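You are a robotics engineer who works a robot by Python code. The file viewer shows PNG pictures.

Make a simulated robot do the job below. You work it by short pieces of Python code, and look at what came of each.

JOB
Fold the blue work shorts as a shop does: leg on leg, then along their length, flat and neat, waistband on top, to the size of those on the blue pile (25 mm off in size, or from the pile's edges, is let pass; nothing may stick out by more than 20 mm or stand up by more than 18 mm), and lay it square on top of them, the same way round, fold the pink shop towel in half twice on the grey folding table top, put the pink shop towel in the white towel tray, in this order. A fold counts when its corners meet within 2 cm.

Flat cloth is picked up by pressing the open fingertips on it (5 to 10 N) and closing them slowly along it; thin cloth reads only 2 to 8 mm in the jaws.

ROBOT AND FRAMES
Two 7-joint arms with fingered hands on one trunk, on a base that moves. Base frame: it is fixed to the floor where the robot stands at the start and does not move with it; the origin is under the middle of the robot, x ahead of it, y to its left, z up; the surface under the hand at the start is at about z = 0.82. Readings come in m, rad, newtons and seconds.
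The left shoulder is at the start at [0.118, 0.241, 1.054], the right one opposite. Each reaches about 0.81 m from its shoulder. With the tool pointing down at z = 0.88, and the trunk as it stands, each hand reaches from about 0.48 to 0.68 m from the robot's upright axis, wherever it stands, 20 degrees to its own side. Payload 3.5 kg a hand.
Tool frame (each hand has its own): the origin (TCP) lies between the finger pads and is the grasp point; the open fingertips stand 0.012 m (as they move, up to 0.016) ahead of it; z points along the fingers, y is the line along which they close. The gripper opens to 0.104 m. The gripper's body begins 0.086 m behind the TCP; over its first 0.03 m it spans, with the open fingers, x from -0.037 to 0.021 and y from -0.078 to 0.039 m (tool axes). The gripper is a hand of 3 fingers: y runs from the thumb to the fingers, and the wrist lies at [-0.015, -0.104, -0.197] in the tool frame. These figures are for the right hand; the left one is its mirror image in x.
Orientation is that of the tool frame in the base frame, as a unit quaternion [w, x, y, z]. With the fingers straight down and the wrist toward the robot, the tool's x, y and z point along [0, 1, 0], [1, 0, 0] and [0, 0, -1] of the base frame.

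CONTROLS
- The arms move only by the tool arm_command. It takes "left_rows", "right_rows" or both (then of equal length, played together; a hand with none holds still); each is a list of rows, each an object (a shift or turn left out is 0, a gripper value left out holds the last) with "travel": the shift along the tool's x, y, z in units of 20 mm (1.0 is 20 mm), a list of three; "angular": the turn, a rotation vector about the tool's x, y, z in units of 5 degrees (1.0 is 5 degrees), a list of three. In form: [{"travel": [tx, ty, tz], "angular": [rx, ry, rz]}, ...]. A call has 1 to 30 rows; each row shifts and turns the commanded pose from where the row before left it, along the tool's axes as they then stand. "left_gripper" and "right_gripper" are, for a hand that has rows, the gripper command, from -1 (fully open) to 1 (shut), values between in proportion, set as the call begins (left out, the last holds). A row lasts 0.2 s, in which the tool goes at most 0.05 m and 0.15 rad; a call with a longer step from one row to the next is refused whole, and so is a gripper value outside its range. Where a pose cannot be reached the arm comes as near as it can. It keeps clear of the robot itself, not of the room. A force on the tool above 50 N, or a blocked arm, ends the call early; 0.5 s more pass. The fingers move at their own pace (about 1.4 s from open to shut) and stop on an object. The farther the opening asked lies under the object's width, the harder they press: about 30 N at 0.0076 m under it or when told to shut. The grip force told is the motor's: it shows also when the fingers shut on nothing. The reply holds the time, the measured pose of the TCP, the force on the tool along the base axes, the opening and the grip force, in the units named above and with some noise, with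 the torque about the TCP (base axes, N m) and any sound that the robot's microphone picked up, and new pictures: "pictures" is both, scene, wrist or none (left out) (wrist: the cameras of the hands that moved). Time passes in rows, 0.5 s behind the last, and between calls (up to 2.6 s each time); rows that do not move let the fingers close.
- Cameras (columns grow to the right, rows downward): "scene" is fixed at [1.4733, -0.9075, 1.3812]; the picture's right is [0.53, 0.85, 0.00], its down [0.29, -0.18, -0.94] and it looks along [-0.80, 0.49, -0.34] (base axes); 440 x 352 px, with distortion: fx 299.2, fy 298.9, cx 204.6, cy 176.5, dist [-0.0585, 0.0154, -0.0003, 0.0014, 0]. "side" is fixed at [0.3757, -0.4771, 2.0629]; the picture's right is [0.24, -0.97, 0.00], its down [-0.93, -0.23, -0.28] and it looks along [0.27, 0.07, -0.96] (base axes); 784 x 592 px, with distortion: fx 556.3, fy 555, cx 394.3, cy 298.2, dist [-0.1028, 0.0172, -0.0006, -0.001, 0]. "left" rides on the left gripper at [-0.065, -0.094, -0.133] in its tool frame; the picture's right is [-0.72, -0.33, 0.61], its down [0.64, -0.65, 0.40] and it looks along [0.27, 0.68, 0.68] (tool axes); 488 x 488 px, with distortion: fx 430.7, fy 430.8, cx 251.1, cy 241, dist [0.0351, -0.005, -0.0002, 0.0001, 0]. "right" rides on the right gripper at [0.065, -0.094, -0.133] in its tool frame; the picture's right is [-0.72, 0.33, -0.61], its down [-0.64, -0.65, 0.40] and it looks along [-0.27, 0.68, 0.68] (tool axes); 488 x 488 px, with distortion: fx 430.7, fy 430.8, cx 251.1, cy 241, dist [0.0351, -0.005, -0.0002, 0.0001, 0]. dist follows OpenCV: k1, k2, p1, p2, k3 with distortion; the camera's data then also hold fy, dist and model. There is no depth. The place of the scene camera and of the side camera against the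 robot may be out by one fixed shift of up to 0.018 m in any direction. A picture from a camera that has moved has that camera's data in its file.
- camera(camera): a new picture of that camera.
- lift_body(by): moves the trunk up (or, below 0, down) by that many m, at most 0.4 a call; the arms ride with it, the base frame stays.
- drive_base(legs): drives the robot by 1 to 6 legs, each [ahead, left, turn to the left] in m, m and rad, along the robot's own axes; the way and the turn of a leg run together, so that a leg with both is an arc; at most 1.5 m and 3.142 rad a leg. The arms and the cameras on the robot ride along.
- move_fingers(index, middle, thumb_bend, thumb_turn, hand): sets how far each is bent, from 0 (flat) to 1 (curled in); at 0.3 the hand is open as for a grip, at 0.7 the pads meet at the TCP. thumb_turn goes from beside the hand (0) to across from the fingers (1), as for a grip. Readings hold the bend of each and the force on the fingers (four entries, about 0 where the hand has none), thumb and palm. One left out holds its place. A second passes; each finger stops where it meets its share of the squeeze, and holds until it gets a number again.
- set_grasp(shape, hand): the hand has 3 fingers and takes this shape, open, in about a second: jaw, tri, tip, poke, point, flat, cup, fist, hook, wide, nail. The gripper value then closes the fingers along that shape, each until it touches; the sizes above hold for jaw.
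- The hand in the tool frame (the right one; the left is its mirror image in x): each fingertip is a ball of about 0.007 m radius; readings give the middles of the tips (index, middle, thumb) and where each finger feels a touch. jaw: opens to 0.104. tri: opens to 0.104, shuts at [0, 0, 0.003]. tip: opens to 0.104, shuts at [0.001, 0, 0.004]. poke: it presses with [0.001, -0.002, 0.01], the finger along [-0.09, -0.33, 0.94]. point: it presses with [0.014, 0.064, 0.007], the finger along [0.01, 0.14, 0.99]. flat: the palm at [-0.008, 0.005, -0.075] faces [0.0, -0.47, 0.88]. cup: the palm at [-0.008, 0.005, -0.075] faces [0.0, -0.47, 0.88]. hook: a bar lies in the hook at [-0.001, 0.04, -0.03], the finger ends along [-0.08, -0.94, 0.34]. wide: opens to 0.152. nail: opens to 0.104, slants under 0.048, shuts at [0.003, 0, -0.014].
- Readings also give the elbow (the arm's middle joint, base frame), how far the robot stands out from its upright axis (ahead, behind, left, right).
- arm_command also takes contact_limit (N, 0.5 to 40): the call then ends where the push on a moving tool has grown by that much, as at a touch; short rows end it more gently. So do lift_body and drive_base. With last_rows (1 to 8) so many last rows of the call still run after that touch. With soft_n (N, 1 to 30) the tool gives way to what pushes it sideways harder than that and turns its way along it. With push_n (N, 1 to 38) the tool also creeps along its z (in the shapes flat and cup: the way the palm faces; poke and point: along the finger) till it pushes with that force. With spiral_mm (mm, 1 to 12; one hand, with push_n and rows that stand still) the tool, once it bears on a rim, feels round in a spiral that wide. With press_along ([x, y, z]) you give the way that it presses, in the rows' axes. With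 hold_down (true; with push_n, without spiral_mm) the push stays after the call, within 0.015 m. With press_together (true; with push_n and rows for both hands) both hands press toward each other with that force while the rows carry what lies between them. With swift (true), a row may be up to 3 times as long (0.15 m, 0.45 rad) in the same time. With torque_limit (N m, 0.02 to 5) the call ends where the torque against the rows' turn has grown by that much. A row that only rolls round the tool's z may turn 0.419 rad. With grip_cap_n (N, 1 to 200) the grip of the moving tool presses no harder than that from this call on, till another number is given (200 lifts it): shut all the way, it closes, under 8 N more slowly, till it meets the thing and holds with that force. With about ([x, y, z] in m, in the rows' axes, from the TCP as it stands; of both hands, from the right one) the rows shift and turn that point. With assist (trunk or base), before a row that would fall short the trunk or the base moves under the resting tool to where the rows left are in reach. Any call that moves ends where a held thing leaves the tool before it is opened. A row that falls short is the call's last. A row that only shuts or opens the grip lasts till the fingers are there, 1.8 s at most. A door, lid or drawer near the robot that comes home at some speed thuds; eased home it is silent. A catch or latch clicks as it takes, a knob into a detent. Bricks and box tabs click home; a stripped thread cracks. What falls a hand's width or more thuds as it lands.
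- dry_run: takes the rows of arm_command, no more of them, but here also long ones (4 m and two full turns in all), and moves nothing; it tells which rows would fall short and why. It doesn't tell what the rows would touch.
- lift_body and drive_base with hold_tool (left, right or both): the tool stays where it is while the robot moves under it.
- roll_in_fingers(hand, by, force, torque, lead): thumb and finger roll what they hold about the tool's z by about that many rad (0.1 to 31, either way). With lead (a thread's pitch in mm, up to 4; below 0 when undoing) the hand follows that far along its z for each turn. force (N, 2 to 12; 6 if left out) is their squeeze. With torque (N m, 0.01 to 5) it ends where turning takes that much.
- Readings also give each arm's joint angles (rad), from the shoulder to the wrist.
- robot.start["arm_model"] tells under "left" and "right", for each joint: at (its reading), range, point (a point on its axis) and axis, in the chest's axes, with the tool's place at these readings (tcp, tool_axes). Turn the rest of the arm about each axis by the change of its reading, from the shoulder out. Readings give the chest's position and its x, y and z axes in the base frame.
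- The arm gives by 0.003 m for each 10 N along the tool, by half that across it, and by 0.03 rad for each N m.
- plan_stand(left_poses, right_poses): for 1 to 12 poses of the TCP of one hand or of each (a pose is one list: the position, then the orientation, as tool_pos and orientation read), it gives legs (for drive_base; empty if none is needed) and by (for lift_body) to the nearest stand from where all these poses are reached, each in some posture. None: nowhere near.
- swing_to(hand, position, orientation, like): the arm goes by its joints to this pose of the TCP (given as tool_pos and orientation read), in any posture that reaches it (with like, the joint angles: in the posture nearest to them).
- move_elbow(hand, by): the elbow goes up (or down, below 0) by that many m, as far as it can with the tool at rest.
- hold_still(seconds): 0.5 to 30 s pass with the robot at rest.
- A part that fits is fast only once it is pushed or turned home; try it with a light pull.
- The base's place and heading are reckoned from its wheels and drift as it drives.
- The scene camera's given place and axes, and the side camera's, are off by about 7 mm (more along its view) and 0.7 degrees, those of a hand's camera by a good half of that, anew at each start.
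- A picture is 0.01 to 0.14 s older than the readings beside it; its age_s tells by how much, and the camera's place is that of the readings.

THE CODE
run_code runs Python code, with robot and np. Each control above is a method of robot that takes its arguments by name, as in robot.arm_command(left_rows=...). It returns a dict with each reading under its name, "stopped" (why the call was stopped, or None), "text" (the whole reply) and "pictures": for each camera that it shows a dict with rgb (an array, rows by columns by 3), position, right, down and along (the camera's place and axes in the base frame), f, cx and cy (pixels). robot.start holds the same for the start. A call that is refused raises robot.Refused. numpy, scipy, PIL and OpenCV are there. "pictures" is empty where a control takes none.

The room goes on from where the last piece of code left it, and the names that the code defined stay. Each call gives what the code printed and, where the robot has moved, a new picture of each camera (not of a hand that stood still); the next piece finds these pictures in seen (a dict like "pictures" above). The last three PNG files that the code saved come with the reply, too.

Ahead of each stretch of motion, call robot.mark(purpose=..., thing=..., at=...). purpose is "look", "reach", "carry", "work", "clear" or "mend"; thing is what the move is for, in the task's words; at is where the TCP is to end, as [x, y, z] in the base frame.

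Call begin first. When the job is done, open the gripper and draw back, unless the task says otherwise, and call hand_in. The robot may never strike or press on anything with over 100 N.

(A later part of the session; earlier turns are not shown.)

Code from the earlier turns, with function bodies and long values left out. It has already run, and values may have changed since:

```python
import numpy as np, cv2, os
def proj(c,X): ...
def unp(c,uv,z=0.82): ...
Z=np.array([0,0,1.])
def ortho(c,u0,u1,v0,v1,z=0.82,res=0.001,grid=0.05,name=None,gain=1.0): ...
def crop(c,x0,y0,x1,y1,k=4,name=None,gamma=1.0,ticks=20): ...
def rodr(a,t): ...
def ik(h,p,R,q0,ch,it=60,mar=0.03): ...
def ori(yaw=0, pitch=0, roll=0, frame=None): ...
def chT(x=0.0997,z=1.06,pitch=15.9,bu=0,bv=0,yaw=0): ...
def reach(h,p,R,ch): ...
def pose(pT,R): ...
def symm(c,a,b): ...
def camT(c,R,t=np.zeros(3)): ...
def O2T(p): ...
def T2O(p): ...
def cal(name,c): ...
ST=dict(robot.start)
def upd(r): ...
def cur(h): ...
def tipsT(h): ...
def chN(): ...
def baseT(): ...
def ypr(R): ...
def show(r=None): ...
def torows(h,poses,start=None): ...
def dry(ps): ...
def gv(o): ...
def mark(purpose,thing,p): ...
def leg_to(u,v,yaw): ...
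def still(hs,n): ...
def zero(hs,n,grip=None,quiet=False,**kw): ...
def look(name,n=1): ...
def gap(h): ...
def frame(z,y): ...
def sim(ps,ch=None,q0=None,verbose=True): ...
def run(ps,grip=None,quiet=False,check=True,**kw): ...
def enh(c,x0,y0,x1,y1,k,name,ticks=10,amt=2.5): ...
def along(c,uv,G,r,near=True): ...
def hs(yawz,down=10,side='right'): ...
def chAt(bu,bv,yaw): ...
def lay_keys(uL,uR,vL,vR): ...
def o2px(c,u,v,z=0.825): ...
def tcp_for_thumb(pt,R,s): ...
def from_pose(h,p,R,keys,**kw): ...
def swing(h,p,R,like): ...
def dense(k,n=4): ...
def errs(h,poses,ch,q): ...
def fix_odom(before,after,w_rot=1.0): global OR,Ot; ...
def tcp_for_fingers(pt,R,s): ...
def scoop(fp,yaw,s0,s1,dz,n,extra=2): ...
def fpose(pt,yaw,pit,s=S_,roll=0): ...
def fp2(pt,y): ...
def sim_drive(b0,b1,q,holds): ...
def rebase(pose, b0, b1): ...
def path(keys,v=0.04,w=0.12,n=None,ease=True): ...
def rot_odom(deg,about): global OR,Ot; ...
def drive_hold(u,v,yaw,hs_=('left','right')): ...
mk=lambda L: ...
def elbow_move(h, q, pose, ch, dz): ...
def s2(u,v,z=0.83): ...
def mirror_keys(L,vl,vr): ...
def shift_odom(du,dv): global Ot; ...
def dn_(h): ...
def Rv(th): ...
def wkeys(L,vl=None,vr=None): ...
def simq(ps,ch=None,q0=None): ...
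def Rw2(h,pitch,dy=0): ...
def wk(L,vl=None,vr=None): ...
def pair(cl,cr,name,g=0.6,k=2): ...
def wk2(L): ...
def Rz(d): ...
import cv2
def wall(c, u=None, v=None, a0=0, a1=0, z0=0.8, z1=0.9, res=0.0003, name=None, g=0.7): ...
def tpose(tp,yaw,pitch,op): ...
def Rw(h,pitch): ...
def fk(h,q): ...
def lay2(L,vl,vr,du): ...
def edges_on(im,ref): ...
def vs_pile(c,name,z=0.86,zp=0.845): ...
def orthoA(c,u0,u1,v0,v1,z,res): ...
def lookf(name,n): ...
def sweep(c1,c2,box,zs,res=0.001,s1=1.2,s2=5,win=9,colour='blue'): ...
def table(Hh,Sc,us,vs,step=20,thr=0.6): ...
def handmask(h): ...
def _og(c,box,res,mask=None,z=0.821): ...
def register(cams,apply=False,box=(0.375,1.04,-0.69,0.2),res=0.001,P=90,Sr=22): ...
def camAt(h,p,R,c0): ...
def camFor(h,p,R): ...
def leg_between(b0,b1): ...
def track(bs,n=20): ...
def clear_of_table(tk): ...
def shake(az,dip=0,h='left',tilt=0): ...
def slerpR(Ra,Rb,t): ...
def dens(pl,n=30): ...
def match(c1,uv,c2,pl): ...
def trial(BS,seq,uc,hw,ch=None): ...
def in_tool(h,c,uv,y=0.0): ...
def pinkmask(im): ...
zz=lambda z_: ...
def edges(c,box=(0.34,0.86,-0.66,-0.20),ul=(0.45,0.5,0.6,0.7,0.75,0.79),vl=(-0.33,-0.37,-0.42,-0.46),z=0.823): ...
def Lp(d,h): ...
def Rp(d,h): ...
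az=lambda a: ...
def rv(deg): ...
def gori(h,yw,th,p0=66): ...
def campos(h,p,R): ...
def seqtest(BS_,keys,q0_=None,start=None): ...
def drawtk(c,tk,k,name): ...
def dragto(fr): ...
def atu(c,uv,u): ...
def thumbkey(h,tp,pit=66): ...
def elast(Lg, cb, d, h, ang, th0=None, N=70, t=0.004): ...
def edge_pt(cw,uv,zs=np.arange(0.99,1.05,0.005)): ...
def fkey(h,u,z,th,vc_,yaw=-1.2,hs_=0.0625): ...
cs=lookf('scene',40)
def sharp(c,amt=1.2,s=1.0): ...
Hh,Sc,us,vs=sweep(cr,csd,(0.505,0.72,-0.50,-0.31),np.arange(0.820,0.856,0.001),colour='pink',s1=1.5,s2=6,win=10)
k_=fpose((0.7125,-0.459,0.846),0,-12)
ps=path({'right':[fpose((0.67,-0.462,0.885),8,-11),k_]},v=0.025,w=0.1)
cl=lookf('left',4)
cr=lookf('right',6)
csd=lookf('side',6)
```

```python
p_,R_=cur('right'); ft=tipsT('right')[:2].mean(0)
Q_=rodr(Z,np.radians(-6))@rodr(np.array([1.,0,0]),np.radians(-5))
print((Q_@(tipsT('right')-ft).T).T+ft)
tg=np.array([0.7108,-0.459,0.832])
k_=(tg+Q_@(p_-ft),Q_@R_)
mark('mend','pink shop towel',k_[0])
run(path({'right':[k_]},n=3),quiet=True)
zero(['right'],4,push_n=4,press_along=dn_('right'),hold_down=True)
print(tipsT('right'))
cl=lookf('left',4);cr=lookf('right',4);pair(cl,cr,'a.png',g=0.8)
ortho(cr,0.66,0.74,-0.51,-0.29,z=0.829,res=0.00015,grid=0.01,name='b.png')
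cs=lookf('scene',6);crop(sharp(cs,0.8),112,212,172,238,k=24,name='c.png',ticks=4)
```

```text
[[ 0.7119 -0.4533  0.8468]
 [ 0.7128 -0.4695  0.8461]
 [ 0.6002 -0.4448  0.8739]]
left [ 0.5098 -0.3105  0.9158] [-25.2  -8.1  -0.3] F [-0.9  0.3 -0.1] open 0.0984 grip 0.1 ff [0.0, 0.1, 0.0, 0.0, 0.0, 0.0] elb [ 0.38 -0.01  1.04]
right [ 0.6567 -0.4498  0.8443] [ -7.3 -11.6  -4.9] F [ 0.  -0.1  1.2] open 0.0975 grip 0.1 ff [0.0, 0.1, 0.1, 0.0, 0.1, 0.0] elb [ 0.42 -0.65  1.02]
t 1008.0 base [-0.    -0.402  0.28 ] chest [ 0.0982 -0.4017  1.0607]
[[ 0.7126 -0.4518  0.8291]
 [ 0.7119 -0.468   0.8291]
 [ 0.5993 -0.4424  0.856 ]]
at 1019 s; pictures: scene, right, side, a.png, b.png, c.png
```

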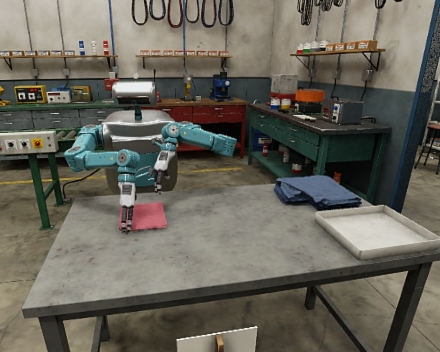

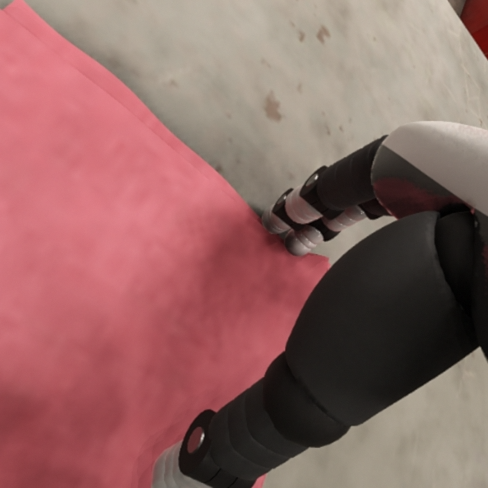

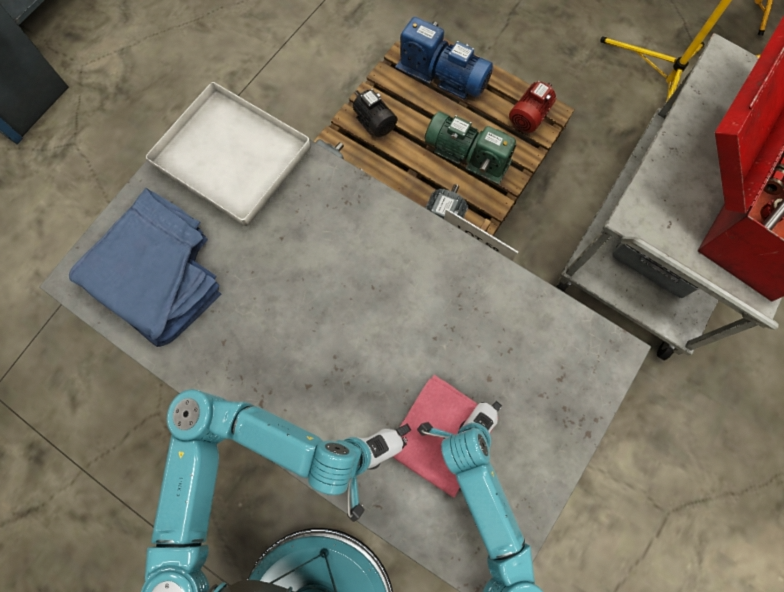

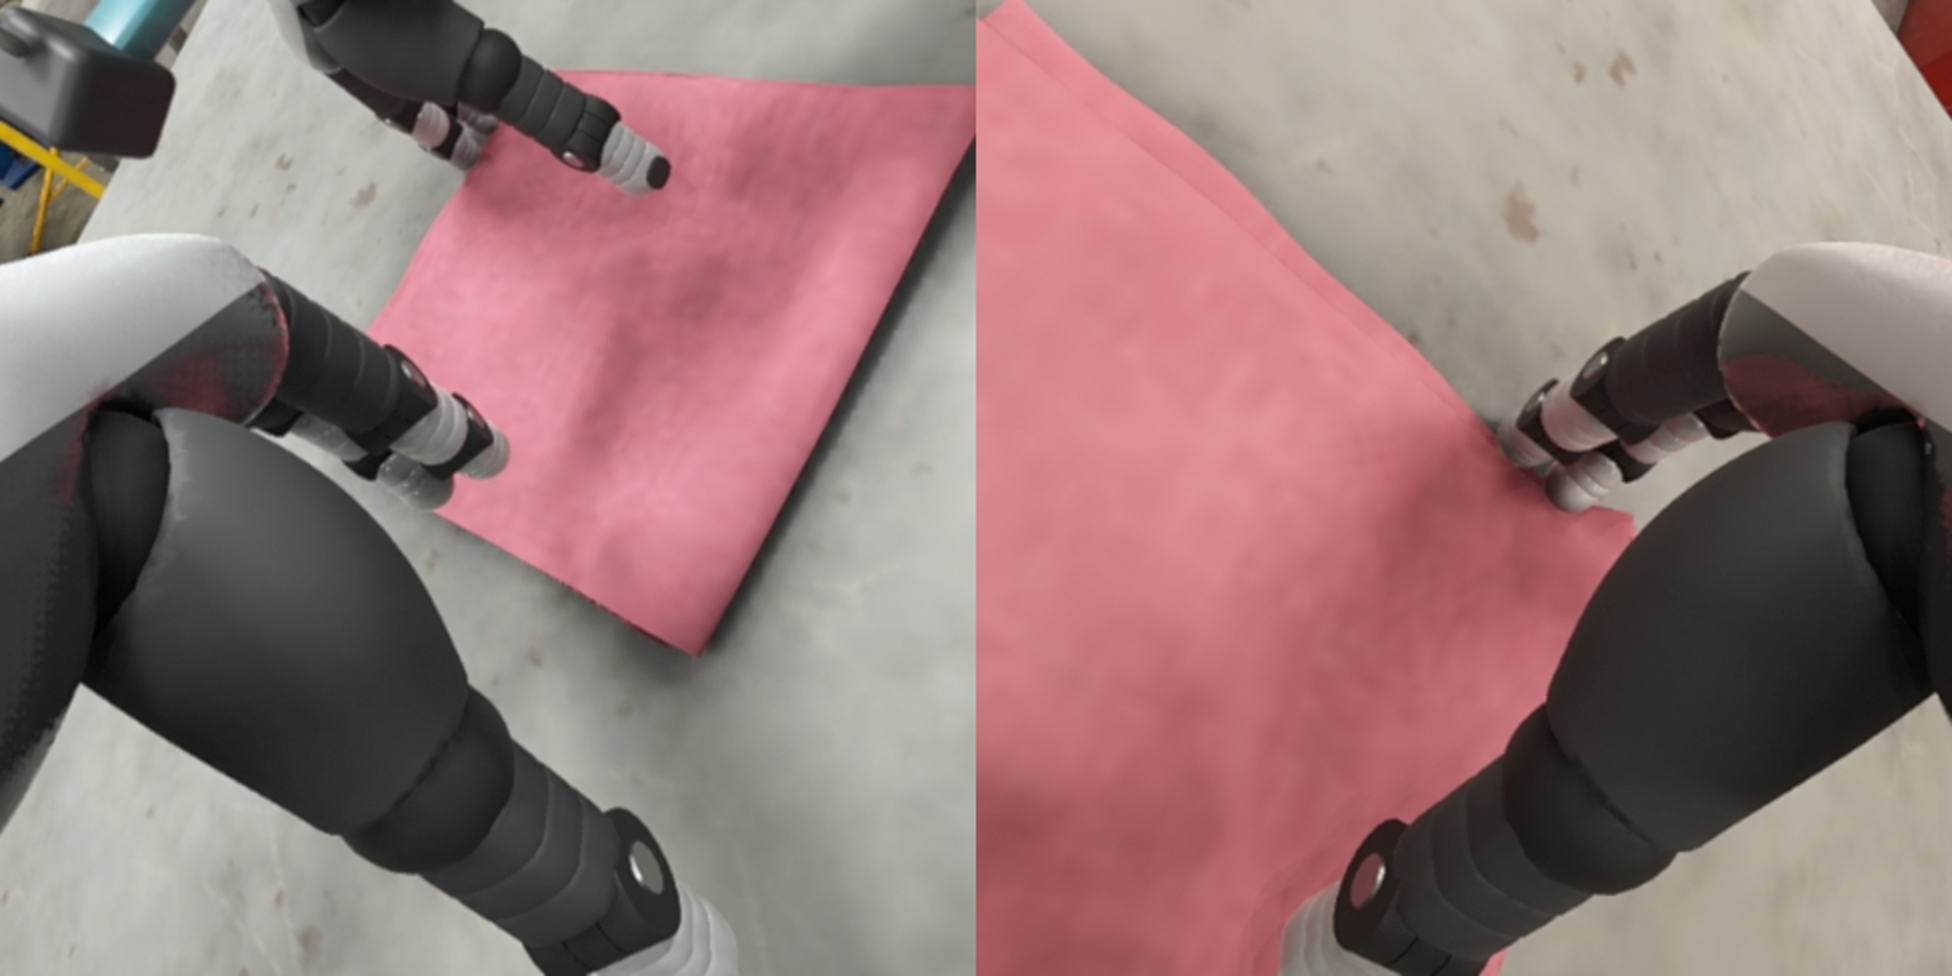

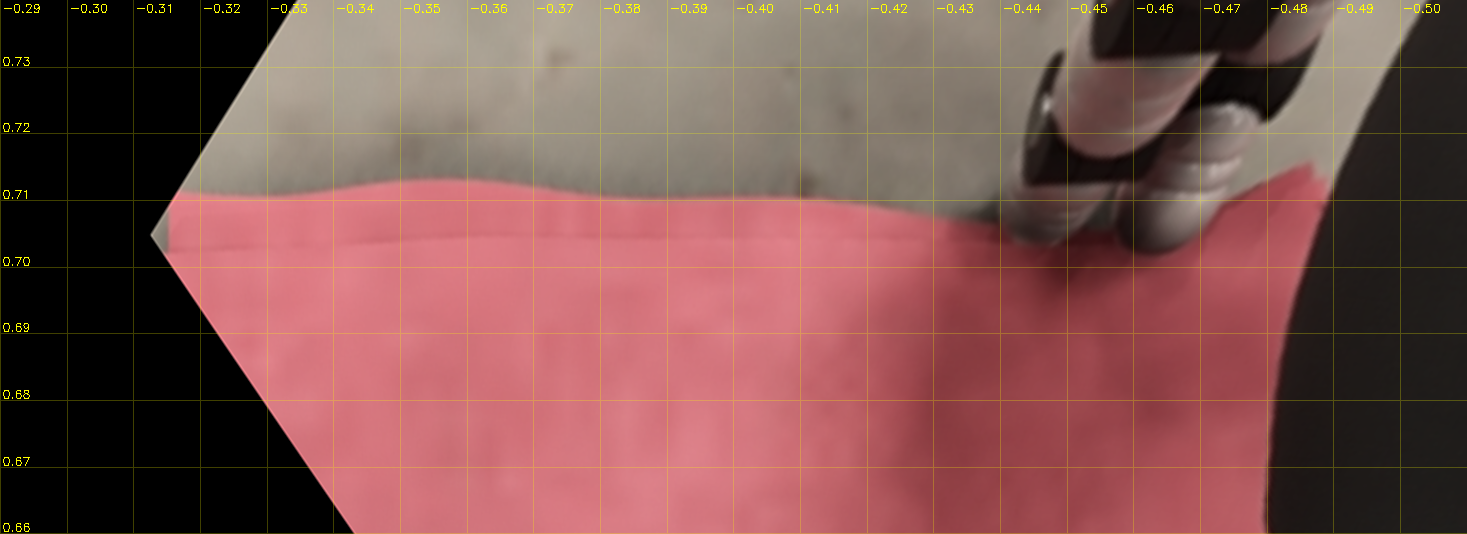

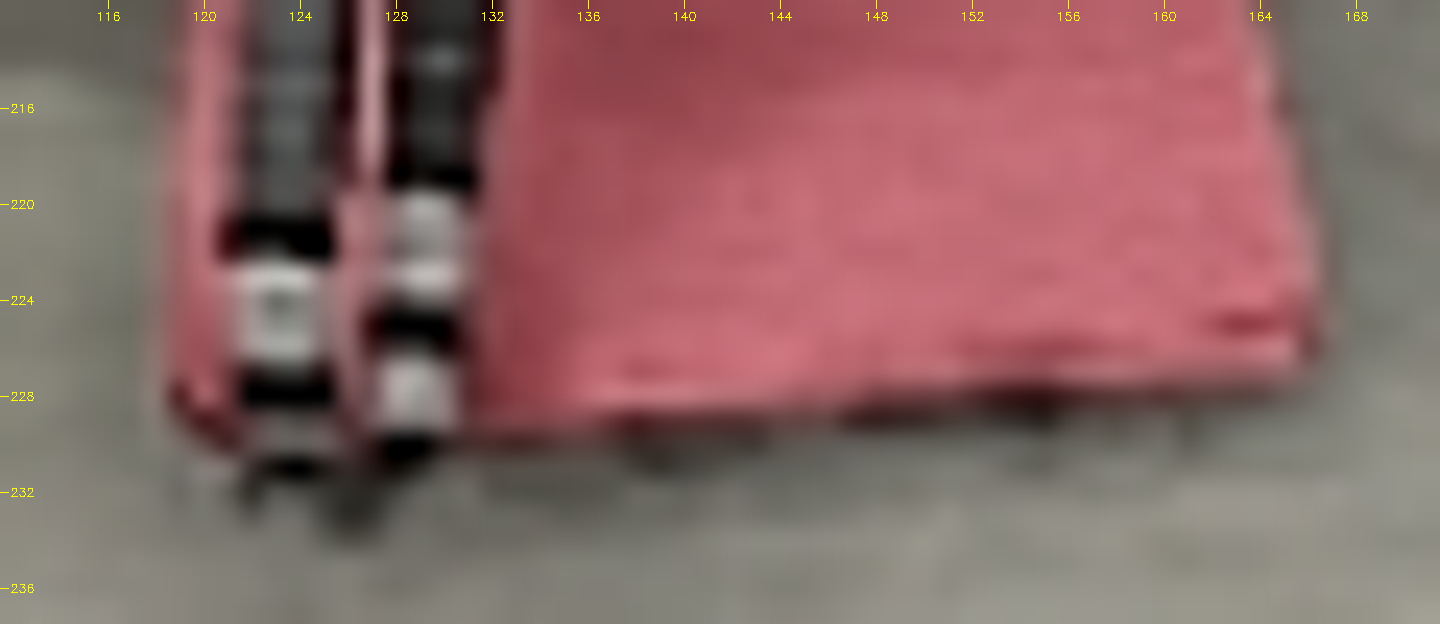

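```python
cl=look('left',1)
HM=handmask('left'); print(type(HM),getattr(HM,'shape',None),HM.mean())
tgt_=np.array([[0.706,-0.316,0.827]])
best=[]
for yw in (-55,-65,-75,-85):
  for pit in (40,48,55):
    for tu in (0.66,0.69,0.72):
      for tv in (-0.24,-0.27):
        R_=ori(yw,pit); zc=0.868
        p_=np.array([tu,tv,0]); p_[2]=max(zc-(R_@np.array([-0.065,-0.094,-0.133]))[2],0.838-(R_@np.array([0,-0.06,0.002]))[2])
        c2=camAt('left',p_,R_,cl); uv=proj(c2,tgt_)[0]
        if not(30<uv[0]<460 and 30<uv[1]<460): continue
        q,n,j=ik('left',p_,R_,ST['left_joint angles'],chN(),it=80)
        if n>1e-3: continue
        d=c2['position']-tgt_[0]
        best.append((yw,pit,p_.round(3).tolist(),uv.round().tolist(),'cam',c2['position'].round(3).tolist(),'elev %.0f az %.0f dist %.2f'%(np.degrees(np.arcsin(d[2]/np.linalg.norm(d))),np.degrees(np.arctan2(d[1],-d[0])),np.linalg.norm(d)),'wr z %.3f'%j[4:6,2].min(),'el',j[3].round(2).tolist(),HM[int(uv[1]),int(uv[0])]))
for b in best: print(*b)
```

```text
<class 'numpy.ndarray'> (488, 488) 0.6031644719161515
-55 40 [0.66, -0.24, 0.878] [346.0, 311.0] cam [0.518, -0.147, 0.915] elev 19 az 42 dist 0.27 wr z 0.946 el [0.3, 0.06, 0.95] 1
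-55 40 [0.66, -0.27, 0.878] [325.0, 347.0] cam [0.518, -0.177, 0.915] elev 21 az 36 dist 0.25 wr z 0.949 el [0.31, 0.05, 0.95] 1
-55 40 [0.69, -0.24, 0.878] [383.0, 296.0] cam [0.548, -0.147, 0.915] elev 21 az 47 dist 0.25 wr z 0.942 el [0.32, 0.03, 0.95] 1
-55 40 [0.69, -0.27, 0.878] [362.0, 335.0] cam [0.548, -0.177, 0.915] elev 23 az 41 dist 0.23 wr z 0.944 el [0.33, 0.02, 0.95] 1
-55 40 [0.72, -0.24, 0.878] [428.0, 278.0] cam [0.578, -0.147, 0.915] elev 23 az 53 dist 0.23 wr z 0.941 el [0.34, 0.01, 0.95] 1
-55 40 [0.72, -0.27, 0.878] [410.0, 320.0] cam [0.578, -0.177, 0.915] elev 25 az 47 dist 0.21 wr z 0.942 el [0.35, -0.0, 0.95] 1
-55 48 [0.66, -0.24, 0.884] [367.0, 338.0] cam [0.516, -0.144, 0.898] elev 16 az 42 dist 0.27 wr z 0.909 el [0.29, 0.04, 0.91] 1
-55 48 [0.66, -0.27, 0.884] [343.0, 373.0] cam [0.516, -0.174, 0.898] elev 17 az 37 dist 0.25 wr z 0.938 el [0.34, 0.05, 1.06] 1
-55 48 [0.69, -0.24, 0.884] [405.0, 323.0] cam [0.546, -0.144, 0.898] elev 17 az 47 dist 0.25 wr z 0.909 el [0.31, 0.02, 0.91] 1
-55 48 [0.69, -0.27, 0.884] [381.0, 360.0] cam [0.546, -0.174, 0.898] elev 18 az 42 dist 0.23 wr z 0.908 el [0.32, 0.01, 0.91] 1
-55 48 [0.72, -0.24, 0.884] [451.0, 304.0] cam [0.576, -0.144, 0.898] elev 18 az 53 dist 0.23 wr z 0.913 el [0.33, -0.0, 0.92] 1
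-55 48 [0.72, -0.27, 0.884] [428.0, 344.0] cam [0.576, -0.174, 0.898] elev 20 az 48 dist 0.21 wr z 0.910 el [0.34, -0.01, 0.91] 1
-55 55 [0.66, -0.24, 0.888] [385.0, 364.0] cam [0.516, -0.144, 0.883] elev 12 az 42 dist 0.26 wr z 0.916 el [0.32, 0.06, 1.03] 1
-55 55 [0.66, -0.27, 0.888] [357.0, 398.0] cam [0.516, -0.174, 0.883] elev 13 az 37 dist 0.24 wr z 0.916 el [0.33, 0.06, 1.03] 1
-55 55 [0.69, -0.24, 0.888] [423.0, 347.0] cam [0.546, -0.144, 0.883] elev 13 az 47 dist 0.24 wr z 0.916 el [0.34, 0.04, 1.04] 1
-55 55 [0.69, -0.27, 0.888] [395.0, 383.0] cam [0.546, -0.174, 0.883] elev 15 az 42 dist 0.22 wr z 0.916 el [0.35, 0.03, 1.03] 1
-55 55 [0.72, -0.27, 0.888] [444.0, 365.0] cam [0.576, -0.174, 0.883] elev 16 az 48 dist 0.20 wr z 0.916 el [0.37, 0.01, 1.04] 1
-65 40 [0.66, -0.24, 0.878] [326.0, 326.0] cam [0.536, -0.124, 0.915] elev 19 az 49 dist 0.27 wr z 0.938 el [0.32, 0.03, 0.94] 1
-65 40 [0.66, -0.27, 0.878] [310.0, 361.0] cam [0.536, -0.154, 0.915] elev 21 az 44 dist 0.25 wr z 0.937 el [0.33, 0.02, 0.94] 1
-65 40 [0.69, -0.24, 0.878] [363.0, 307.0] cam [0.566, -0.124, 0.915] elev 20 az 54 dist 0.25 wr z 0.939 el [0.34, 0.01, 0.94] 1
-65 40 [0.69, -0.27, 0.878] [349.0, 343.0] cam [0.566, -0.154, 0.915] elev 22 az 49 dist 0.23 wr z 0.938 el [0.35, -0.0, 0.94] 1
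-65 40 [0.72, -0.24, 0.878] [408.0, 285.0] cam [0.596, -0.124, 0.915] elev 22 az 60 dist 0.24 wr z 0.946 el [0.37, -0.03, 0.95] 1
-65 40 [0.72, -0.27, 0.878] [397.0, 322.0] cam [0.596, -0.154, 0.915] elev 24 az 56 dist 0.21 wr z 0.943 el [0.37, -0.03, 0.95] 1
-65 48 [0.66, -0.24, 0.884] [347.0, 354.0] cam [0.535, -0.121, 0.898] elev 15 az 49 dist 0.27 wr z 0.913 el [0.31, 0.03, 0.92] 1
-65 48 [0.66, -0.27, 0.884] [327.0, 387.0] cam [0.535, -0.151, 0.898] elev 17 az 44 dist 0.25 wr z 0.911 el [0.32, 0.02, 0.91] 1
-65 48 [0.69, -0.24, 0.884] [385.0, 334.0] cam [0.565, -0.121, 0.898] elev 17 az 54 dist 0.25 wr z 0.917 el [0.34, 0.0, 0.92] 1
-65 48 [0.69, -0.27, 0.884] [367.0, 368.0] cam [0.565, -0.151, 0.898] elev 18 az 50 dist 0.23 wr z 0.914 el [0.34, -0.01, 0.92] 1
-65 48 [0.72, -0.24, 0.884] [430.0, 311.0] cam [0.595, -0.121, 0.898] elev 18 az 60 dist 0.24 wr z 0.926 el [0.36, -0.03, 0.94] 1
-65 48 [0.72, -0.27, 0.884] [415.0, 346.0] cam [0.595, -0.151, 0.898] elev 20 az 56 dist 0.21 wr z 0.922 el [0.36, -0.04, 0.93] 1
-65 55 [0.66, -0.24, 0.888] [364.0, 379.0] cam [0.535, -0.12, 0.883] elev 12 az 49 dist 0.27 wr z 0.882 el [0.3, 0.0, 0.89] 1
-65 55 [0.66, -0.27, 0.888] [340.0, 411.0] cam [0.535, -0.15, 0.883] elev 13 az 44 dist 0.25 wr z 0.880 el [0.31, -0.0, 0.88] 0
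-65 55 [0.69, -0.24, 0.888] [403.0, 359.0] cam [0.565, -0.12, 0.883] elev 13 az 54 dist 0.25 wr z 0.891 el [0.33, -0.01, 0.9] 1
-65 55 [0.69, -0.27, 0.888] [381.0, 392.0] cam [0.565, -0.15, 0.883] elev 14 az 50 dist 0.23 wr z 0.887 el [0.33, -0.03, 0.89] 1
-65 55 [0.72, -0.24, 0.888] [449.0, 335.0] cam [0.595, -0.12, 0.883] elev 14 az 60 dist 0.23 wr z 0.906 el [0.36, -0.04, 0.92] 1
-65 55 [0.72, -0.27, 0.888] [431.0, 368.0] cam [0.595, -0.15, 0.883] elev 16 az 56 dist 0.21 wr z 0.900 el [0.36, -0.05, 0.91] 1
-75 40 [0.66, -0.24, 0.878] [307.0, 343.0] cam [0.559, -0.104, 0.915] elev 19 az 55 dist 0.27 wr z 0.940 el [0.34, 0.0, 0.95] 1
-75 40 [0.66, -0.27, 0.878] [295.0, 376.0] cam [0.559, -0.134, 0.915] elev 21 az 51 dist 0.25 wr z 0.938 el [0.35, -0.0, 0.94] 0
-75 40 [0.69, -0.24, 0.878] [345.0, 320.0] cam [0.589, -0.104, 0.915] elev 20 az 61 dist 0.26 wr z 0.949 el [0.37, -0.03, 0.96] 1
-75 40 [0.69, -0.27, 0.878] [336.0, 352.0] cam [0.589, -0.134, 0.915] elev 22 az 57 dist 0.23 wr z 0.945 el [0.37, -0.04, 0.95] 1
-75 40 [0.72, -0.27, 0.878] [384.0, 326.0] cam [0.619, -0.134, 0.915] elev 24 az 64 dist 0.22 wr z 0.962 el [0.4, -0.09, 0.99] 1
-75 48 [0.66, -0.24, 0.884] [327.0, 371.0] cam [0.558, -0.101, 0.898] elev 15 az 55 dist 0.27 wr z 0.920 el [0.34, -0.0, 0.93] 1
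-75 48 [0.66, -0.27, 0.884] [311.0, 402.0] cam [0.558, -0.131, 0.898] elev 17 az 51 dist 0.25 wr z 0.917 el [0.34, -0.01, 0.92] 0
-75 48 [0.69, -0.24, 0.884] [365.0, 347.0] cam [0.588, -0.101, 0.898] elev 16 az 61 dist 0.26 wr z 0.932 el [0.37, -0.03, 0.95] 1
-75 48 [0.69, -0.27, 0.884] [353.0, 378.0] cam [0.588, -0.131, 0.898] elev 18 az 57 dist 0.23 wr z 0.927 el [0.37, -0.04, 0.94] 1
-75 48 [0.72, -0.27, 0.884] [402.0, 350.0] cam [0.618, -0.131, 0.898] elev 19 az 64 dist 0.22 wr z 0.938 el [0.41, -0.11, 0.99] 1
-75 55 [0.66, -0.24, 0.888] [342.0, 396.0] cam [0.557, -0.1, 0.883] elev 12 az 55 dist 0.27 wr z 0.900 el [0.34, -0.01, 0.91] 1
-75 55 [0.66, -0.27, 0.888] [324.0, 426.0] cam [0.557, -0.13, 0.883] elev 13 az 51 dist 0.24 wr z 0.896 el [0.34, -0.02, 0.91] 0
-75 55 [0.69, -0.24, 0.888] [382.0, 372.0] cam [0.587, -0.1, 0.883] elev 13 az 61 dist 0.25 wr z 0.916 el [0.37, -0.04, 0.94] 1
-75 55 [0.69, -0.27, 0.888] [367.0, 401.0] cam [0.587, -0.13, 0.883] elev 14 az 57 dist 0.23 wr z 0.910 el [0.37, -0.05, 0.93] 1
-85 40 [0.66, -0.24, 0.878] [289.0, 361.0] cam [0.584, -0.089, 0.915] elev 19 az 62 dist 0.27 wr z 0.954 el [0.38, -0.04, 0.97] 1
-85 40 [0.66, -0.27, 0.878] [282.0, 392.0] cam [0.584, -0.119, 0.915] elev 21 az 58 dist 0.25 wr z 0.949 el [0.38, -0.04, 0.96] 0
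-85 48 [0.66, -0.24, 0.884] [307.0, 388.0] cam [0.583, -0.085, 0.898] elev 15 az 62 dist 0.27 wr z 0.938 el [0.38, -0.04, 0.96] 0
-85 48 [0.66, -0.27, 0.884] [297.0, 418.0] cam [0.583, -0.115, 0.898] elev 17 az 59 dist 0.25 wr z 0.933 el [0.38, -0.05, 0.95] 0
-85 55 [0.66, -0.24, 0.888] [321.0, 414.0] cam [0.583, -0.084, 0.883] elev 12 az 62 dist 0.27 wr z 0.916 el [0.38, -0.05, 0.95] 0
-85 55 [0.66, -0.27, 0.888] [308.0, 442.0] cam [0.583, -0.114, 0.883] elev 13 az 59 dist 0.24 wr z 0.916 el [0.38, -0.06, 0.94] 0
at 1021 s; pictures: none, as the robot has not moved
```

```python
k_=(np.array([0.69,-0.268,0.882]),ori(-70,44))
ps=path({'left':[(np.array([0.60,-0.27,0.915]),ori(-48,16)),k_]},v=0.03,w=0.11); print(simq(ps)[1])
mark('look','pink shop towel',k_[0])
run(ps)
cl=lookf('left',12)
uv=proj(cl,np.array([[0.706,-0.316,0.827]]))[0]; print(uv)
crop(sharp(cl,0.8,1.2),int(uv[0])-70,int(uv[1])-50,min(488,int(uv[0])+110),min(488,int(uv[1])+110),k=7,name='a.png',gamma=0.8)
crop(cl,0,0,488,488,k=2,name='b.png',gamma=0.8)
```

```text
sim left err 0.0002 lowest joint over table 0.924 q [ 1.29  0.53 -0.73  1.01  2.18 -1.04 -1.31] elbow [ 0.36 -0.02  0.93]

left [ 0.6893 -0.2689  0.8849] [-70.4  44.3   0.4] F [-1.3  0.1  0.3] open 0.0984 grip 0.0 ff [0.0, 0.1, 0.0, 0.0, 0.0, 0.1] elb [ 0.35 -0.02  0.93]
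right [ 0.6572 -0.4499  0.8425] [ -7.  -11.4  -5. ] F [-0.1 -0.6  4.5] open 0.095 grip 0.0 ff [0.1, 0.0, 0.0, 0.0, 0.0, 0.0] elb [ 0.42 -0.66  1.02]
t 1025.4 base [-0.    -0.402  0.28 ] chest [ 0.0995 -0.4016  1.0589]
[356.5936 360.888 ]
at 1034 s; pictures: scene, left, side, a.png, b.png
```

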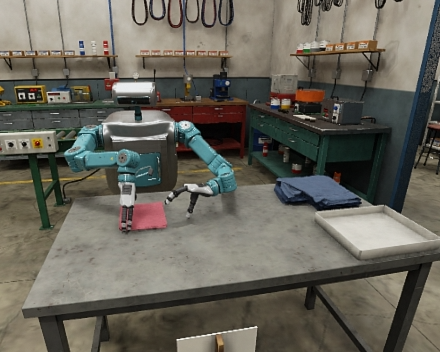

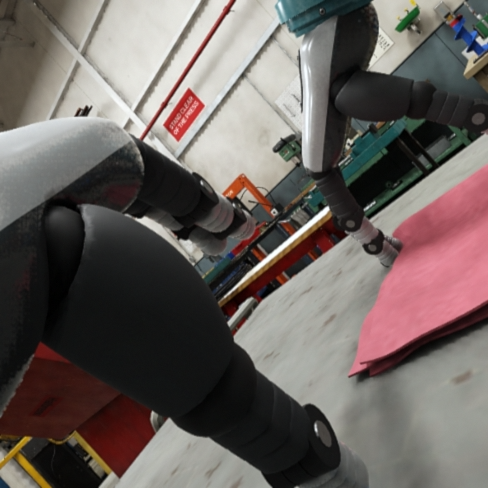

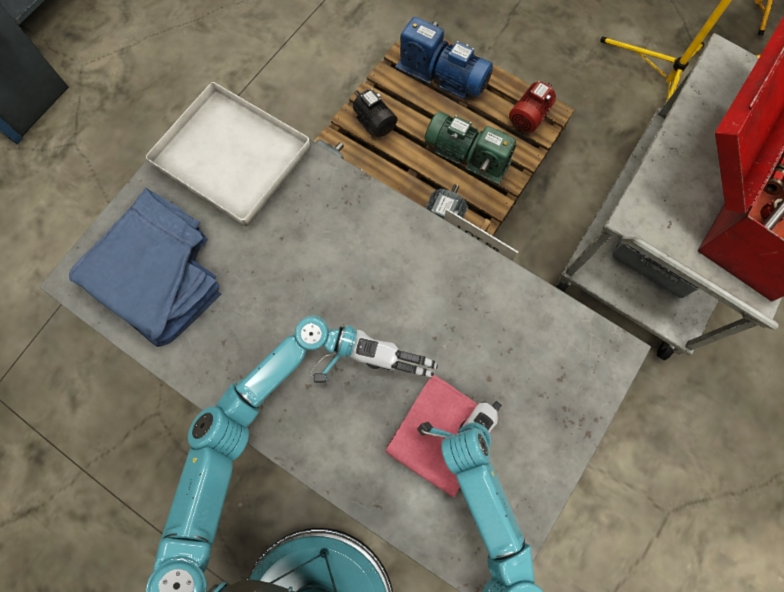

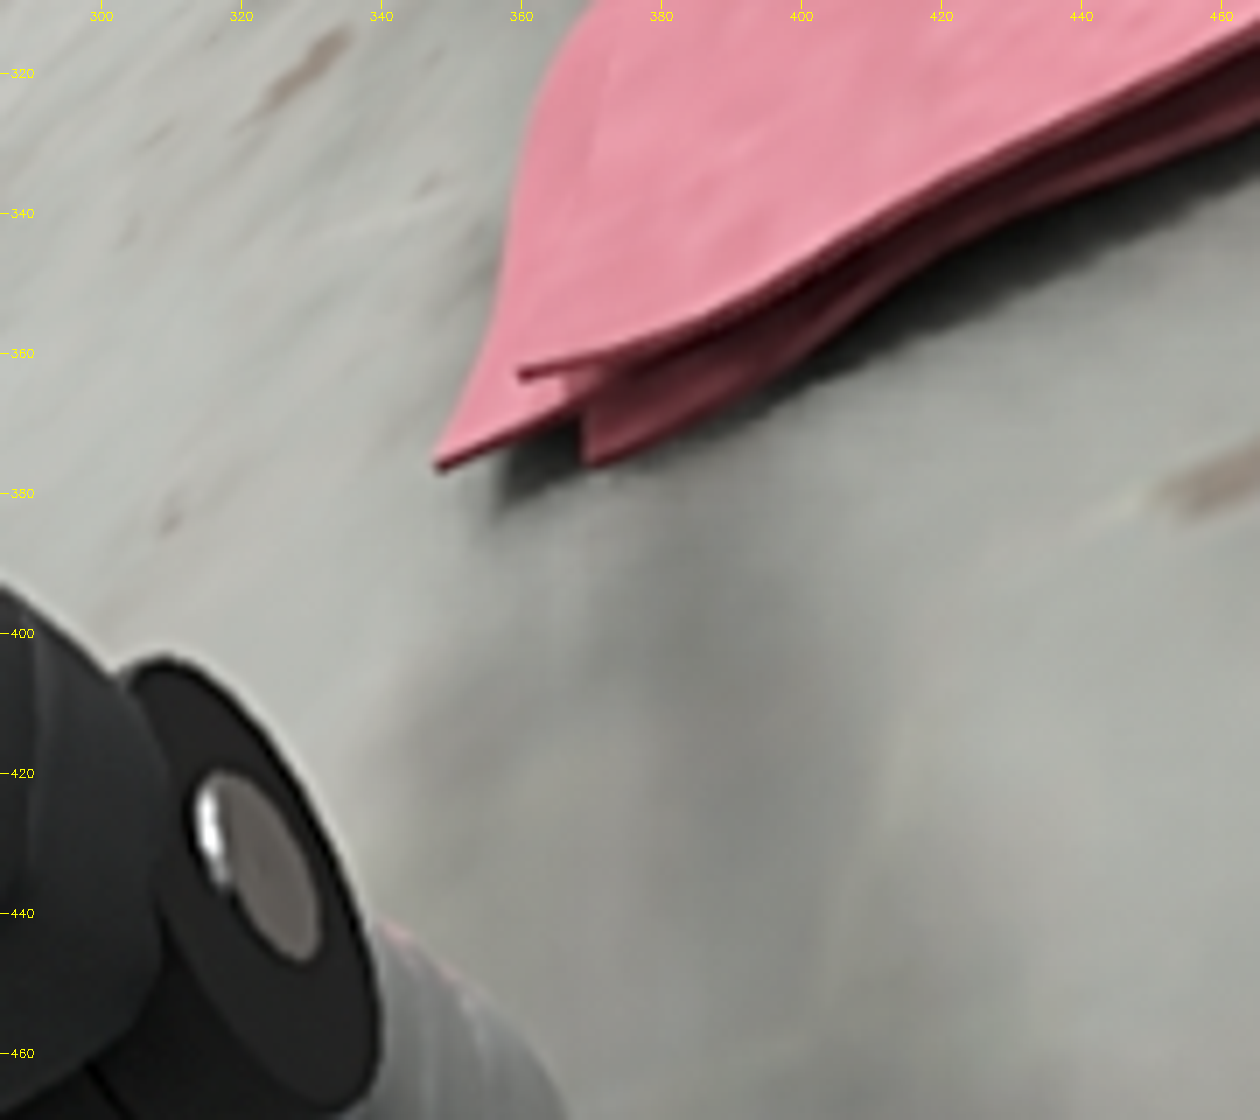

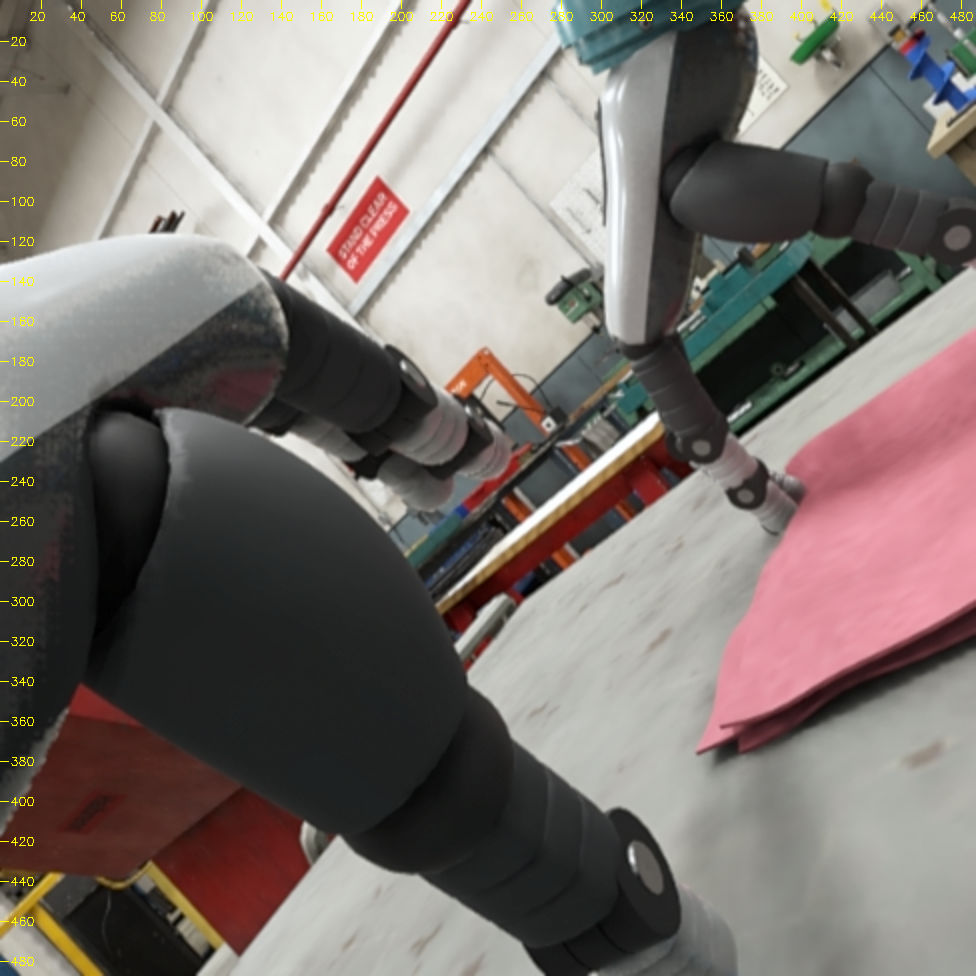

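```python
csd=lookf('side',12)
for nm,uv in (('A',(359.5,363)),('B',(347.5,376)),('C',(369,376)),('Bshadow',(356,383))):
    print(nm,[unp(cl,np.array([uv]),z_)[0].round(4).tolist() for z_ in (0.821,0.823,0.825,0.828,0.831)])
ortho(sharp(csd,0.8),0.66,0.74,-0.40,-0.29,z=0.828,res=0.00012,grid=0.01,name='a.png')
o=register({'left':cl},P=50,Sr=12)
ortho(cl,0.62,0.76,-0.40,-0.24,z=0.821,res=0.0002,grid=0.01,name='b.png',gain=1.3)
ortho(csd,0.62,0.76,-0.40,-0.24,z=0.821,res=0.0002,grid=0.01,name='c.png',gain=1.3)
```

```text
A [[0.7122, -0.3252, 0.821], [0.7091, -0.321, 0.823], [0.7061, -0.3168, 0.825], [0.7015, -0.3104, 0.828], [0.697, -0.3041, 0.831]]
B [[0.7185, -0.3182, 0.821], [0.7153, -0.3141, 0.823], [0.7121, -0.3101, 0.825], [0.7073, -0.304, 0.828], [0.7026, -0.2979, 0.831]]
C [[0.7012, -0.3086, 0.821], [0.6984, -0.3047, 0.823], [0.6956, -0.3009, 0.825], [0.6915, -0.2952, 0.828], [0.6873, -0.2894, 0.831]]
Bshadow [[0.7094, -0.3078, 0.821], [0.7064, -0.304, 0.823], [0.7034, -0.3002, 0.825], [0.699, -0.2945, 0.828], [0.6945, -0.2888, 0.831]]
too few [[ 1.     0.778 -0.422  0.006 -0.012  0.703]]
at 1044 s; pictures: a.png, b.png, c.png
```

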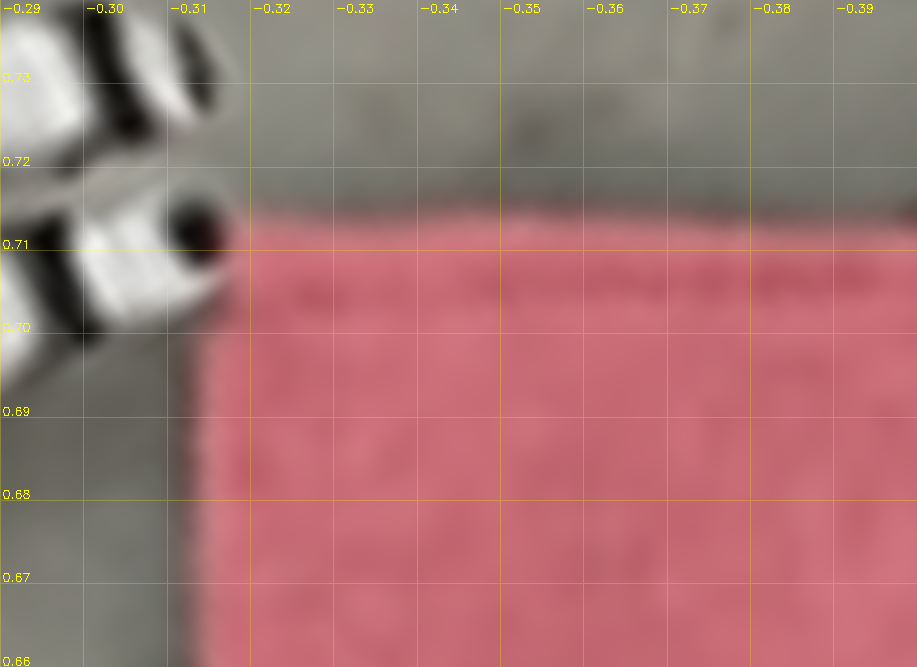

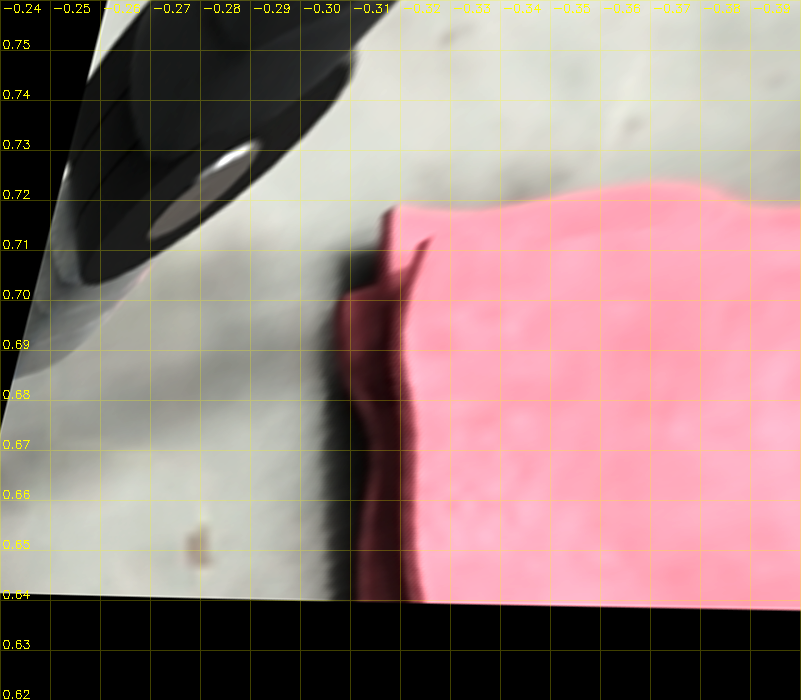

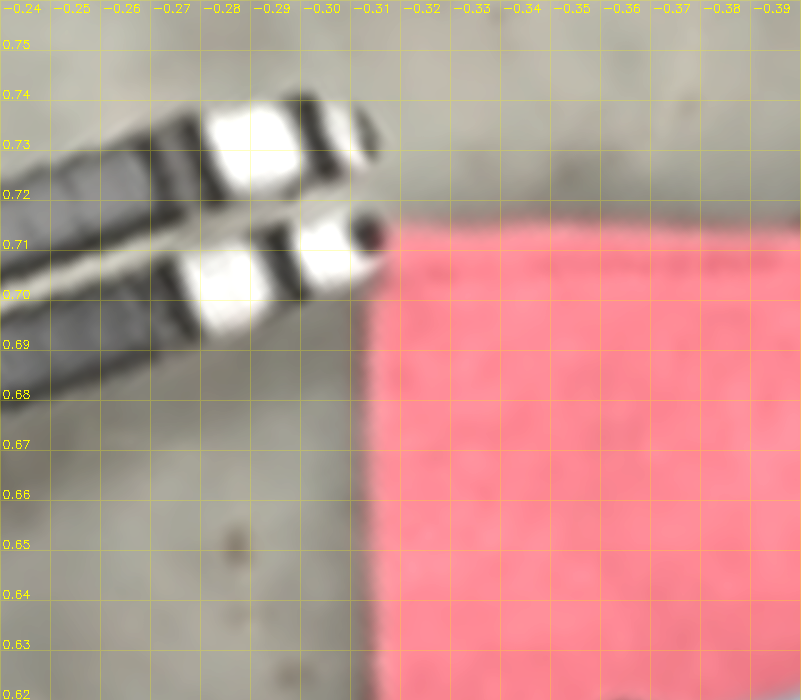

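```python
k_=(np.array([0.70,-0.268,0.873]),ori(-72,56))
ps=path({'left':[k_]},v=0.02,w=0.06); print(simq(ps)[1])
mark('look','pink shop towel',k_[0])
run(ps,grip={'left':gv(0.07)},contact_limit=8)
cl=lookf('left',16)
uv=proj(cl,np.array([[0.706,-0.316,0.827]]))[0]; print(uv,cl['position'])
crop(sharp(cl,0.6,1.2),int(uv[0])-50,int(uv[1])-50,min(488,int(uv[0])+100),min(488,int(uv[1])+60),k=9,name='a.png',gamma=0.55)
crop(cl,0,0,488,488,k=2,name='b.png',gamma=0.8)
```

```text
sim left err 0.0002 lowest joint over table 0.895 q [ 1.26  0.4  -0.58  0.74  2.31 -1.21 -1.58] elbow [ 0.37 -0.06  0.92]

left [ 0.6992 -0.2693  0.8707] [-72.4  55.6   0.3] F [ 0.1  0.4 -0.2] open 0.0718 grip 0.1 ff [0.0, 0.0, 0.0, 0.0, 0.0, 0.1] elb [ 0.37 -0.06  0.92]
right [ 0.657  -0.4497  0.842 ] [ -7.1 -11.5  -5. ] F [-0.2  0.   4.3] open 0.0944 grip 0.1 ff [0.1, 0.0, 0.1, 0.0, 0.0, 0.0] elb [ 0.42 -0.66  1.02]
t 1046.3 base [-0.    -0.402  0.28 ] chest [ 0.0996 -0.4016  1.0589]
[370.0737 358.0738] [ 0.5942 -0.1336  0.8662]
at 1058 s; pictures: scene, left, side, a.png, b.png
```

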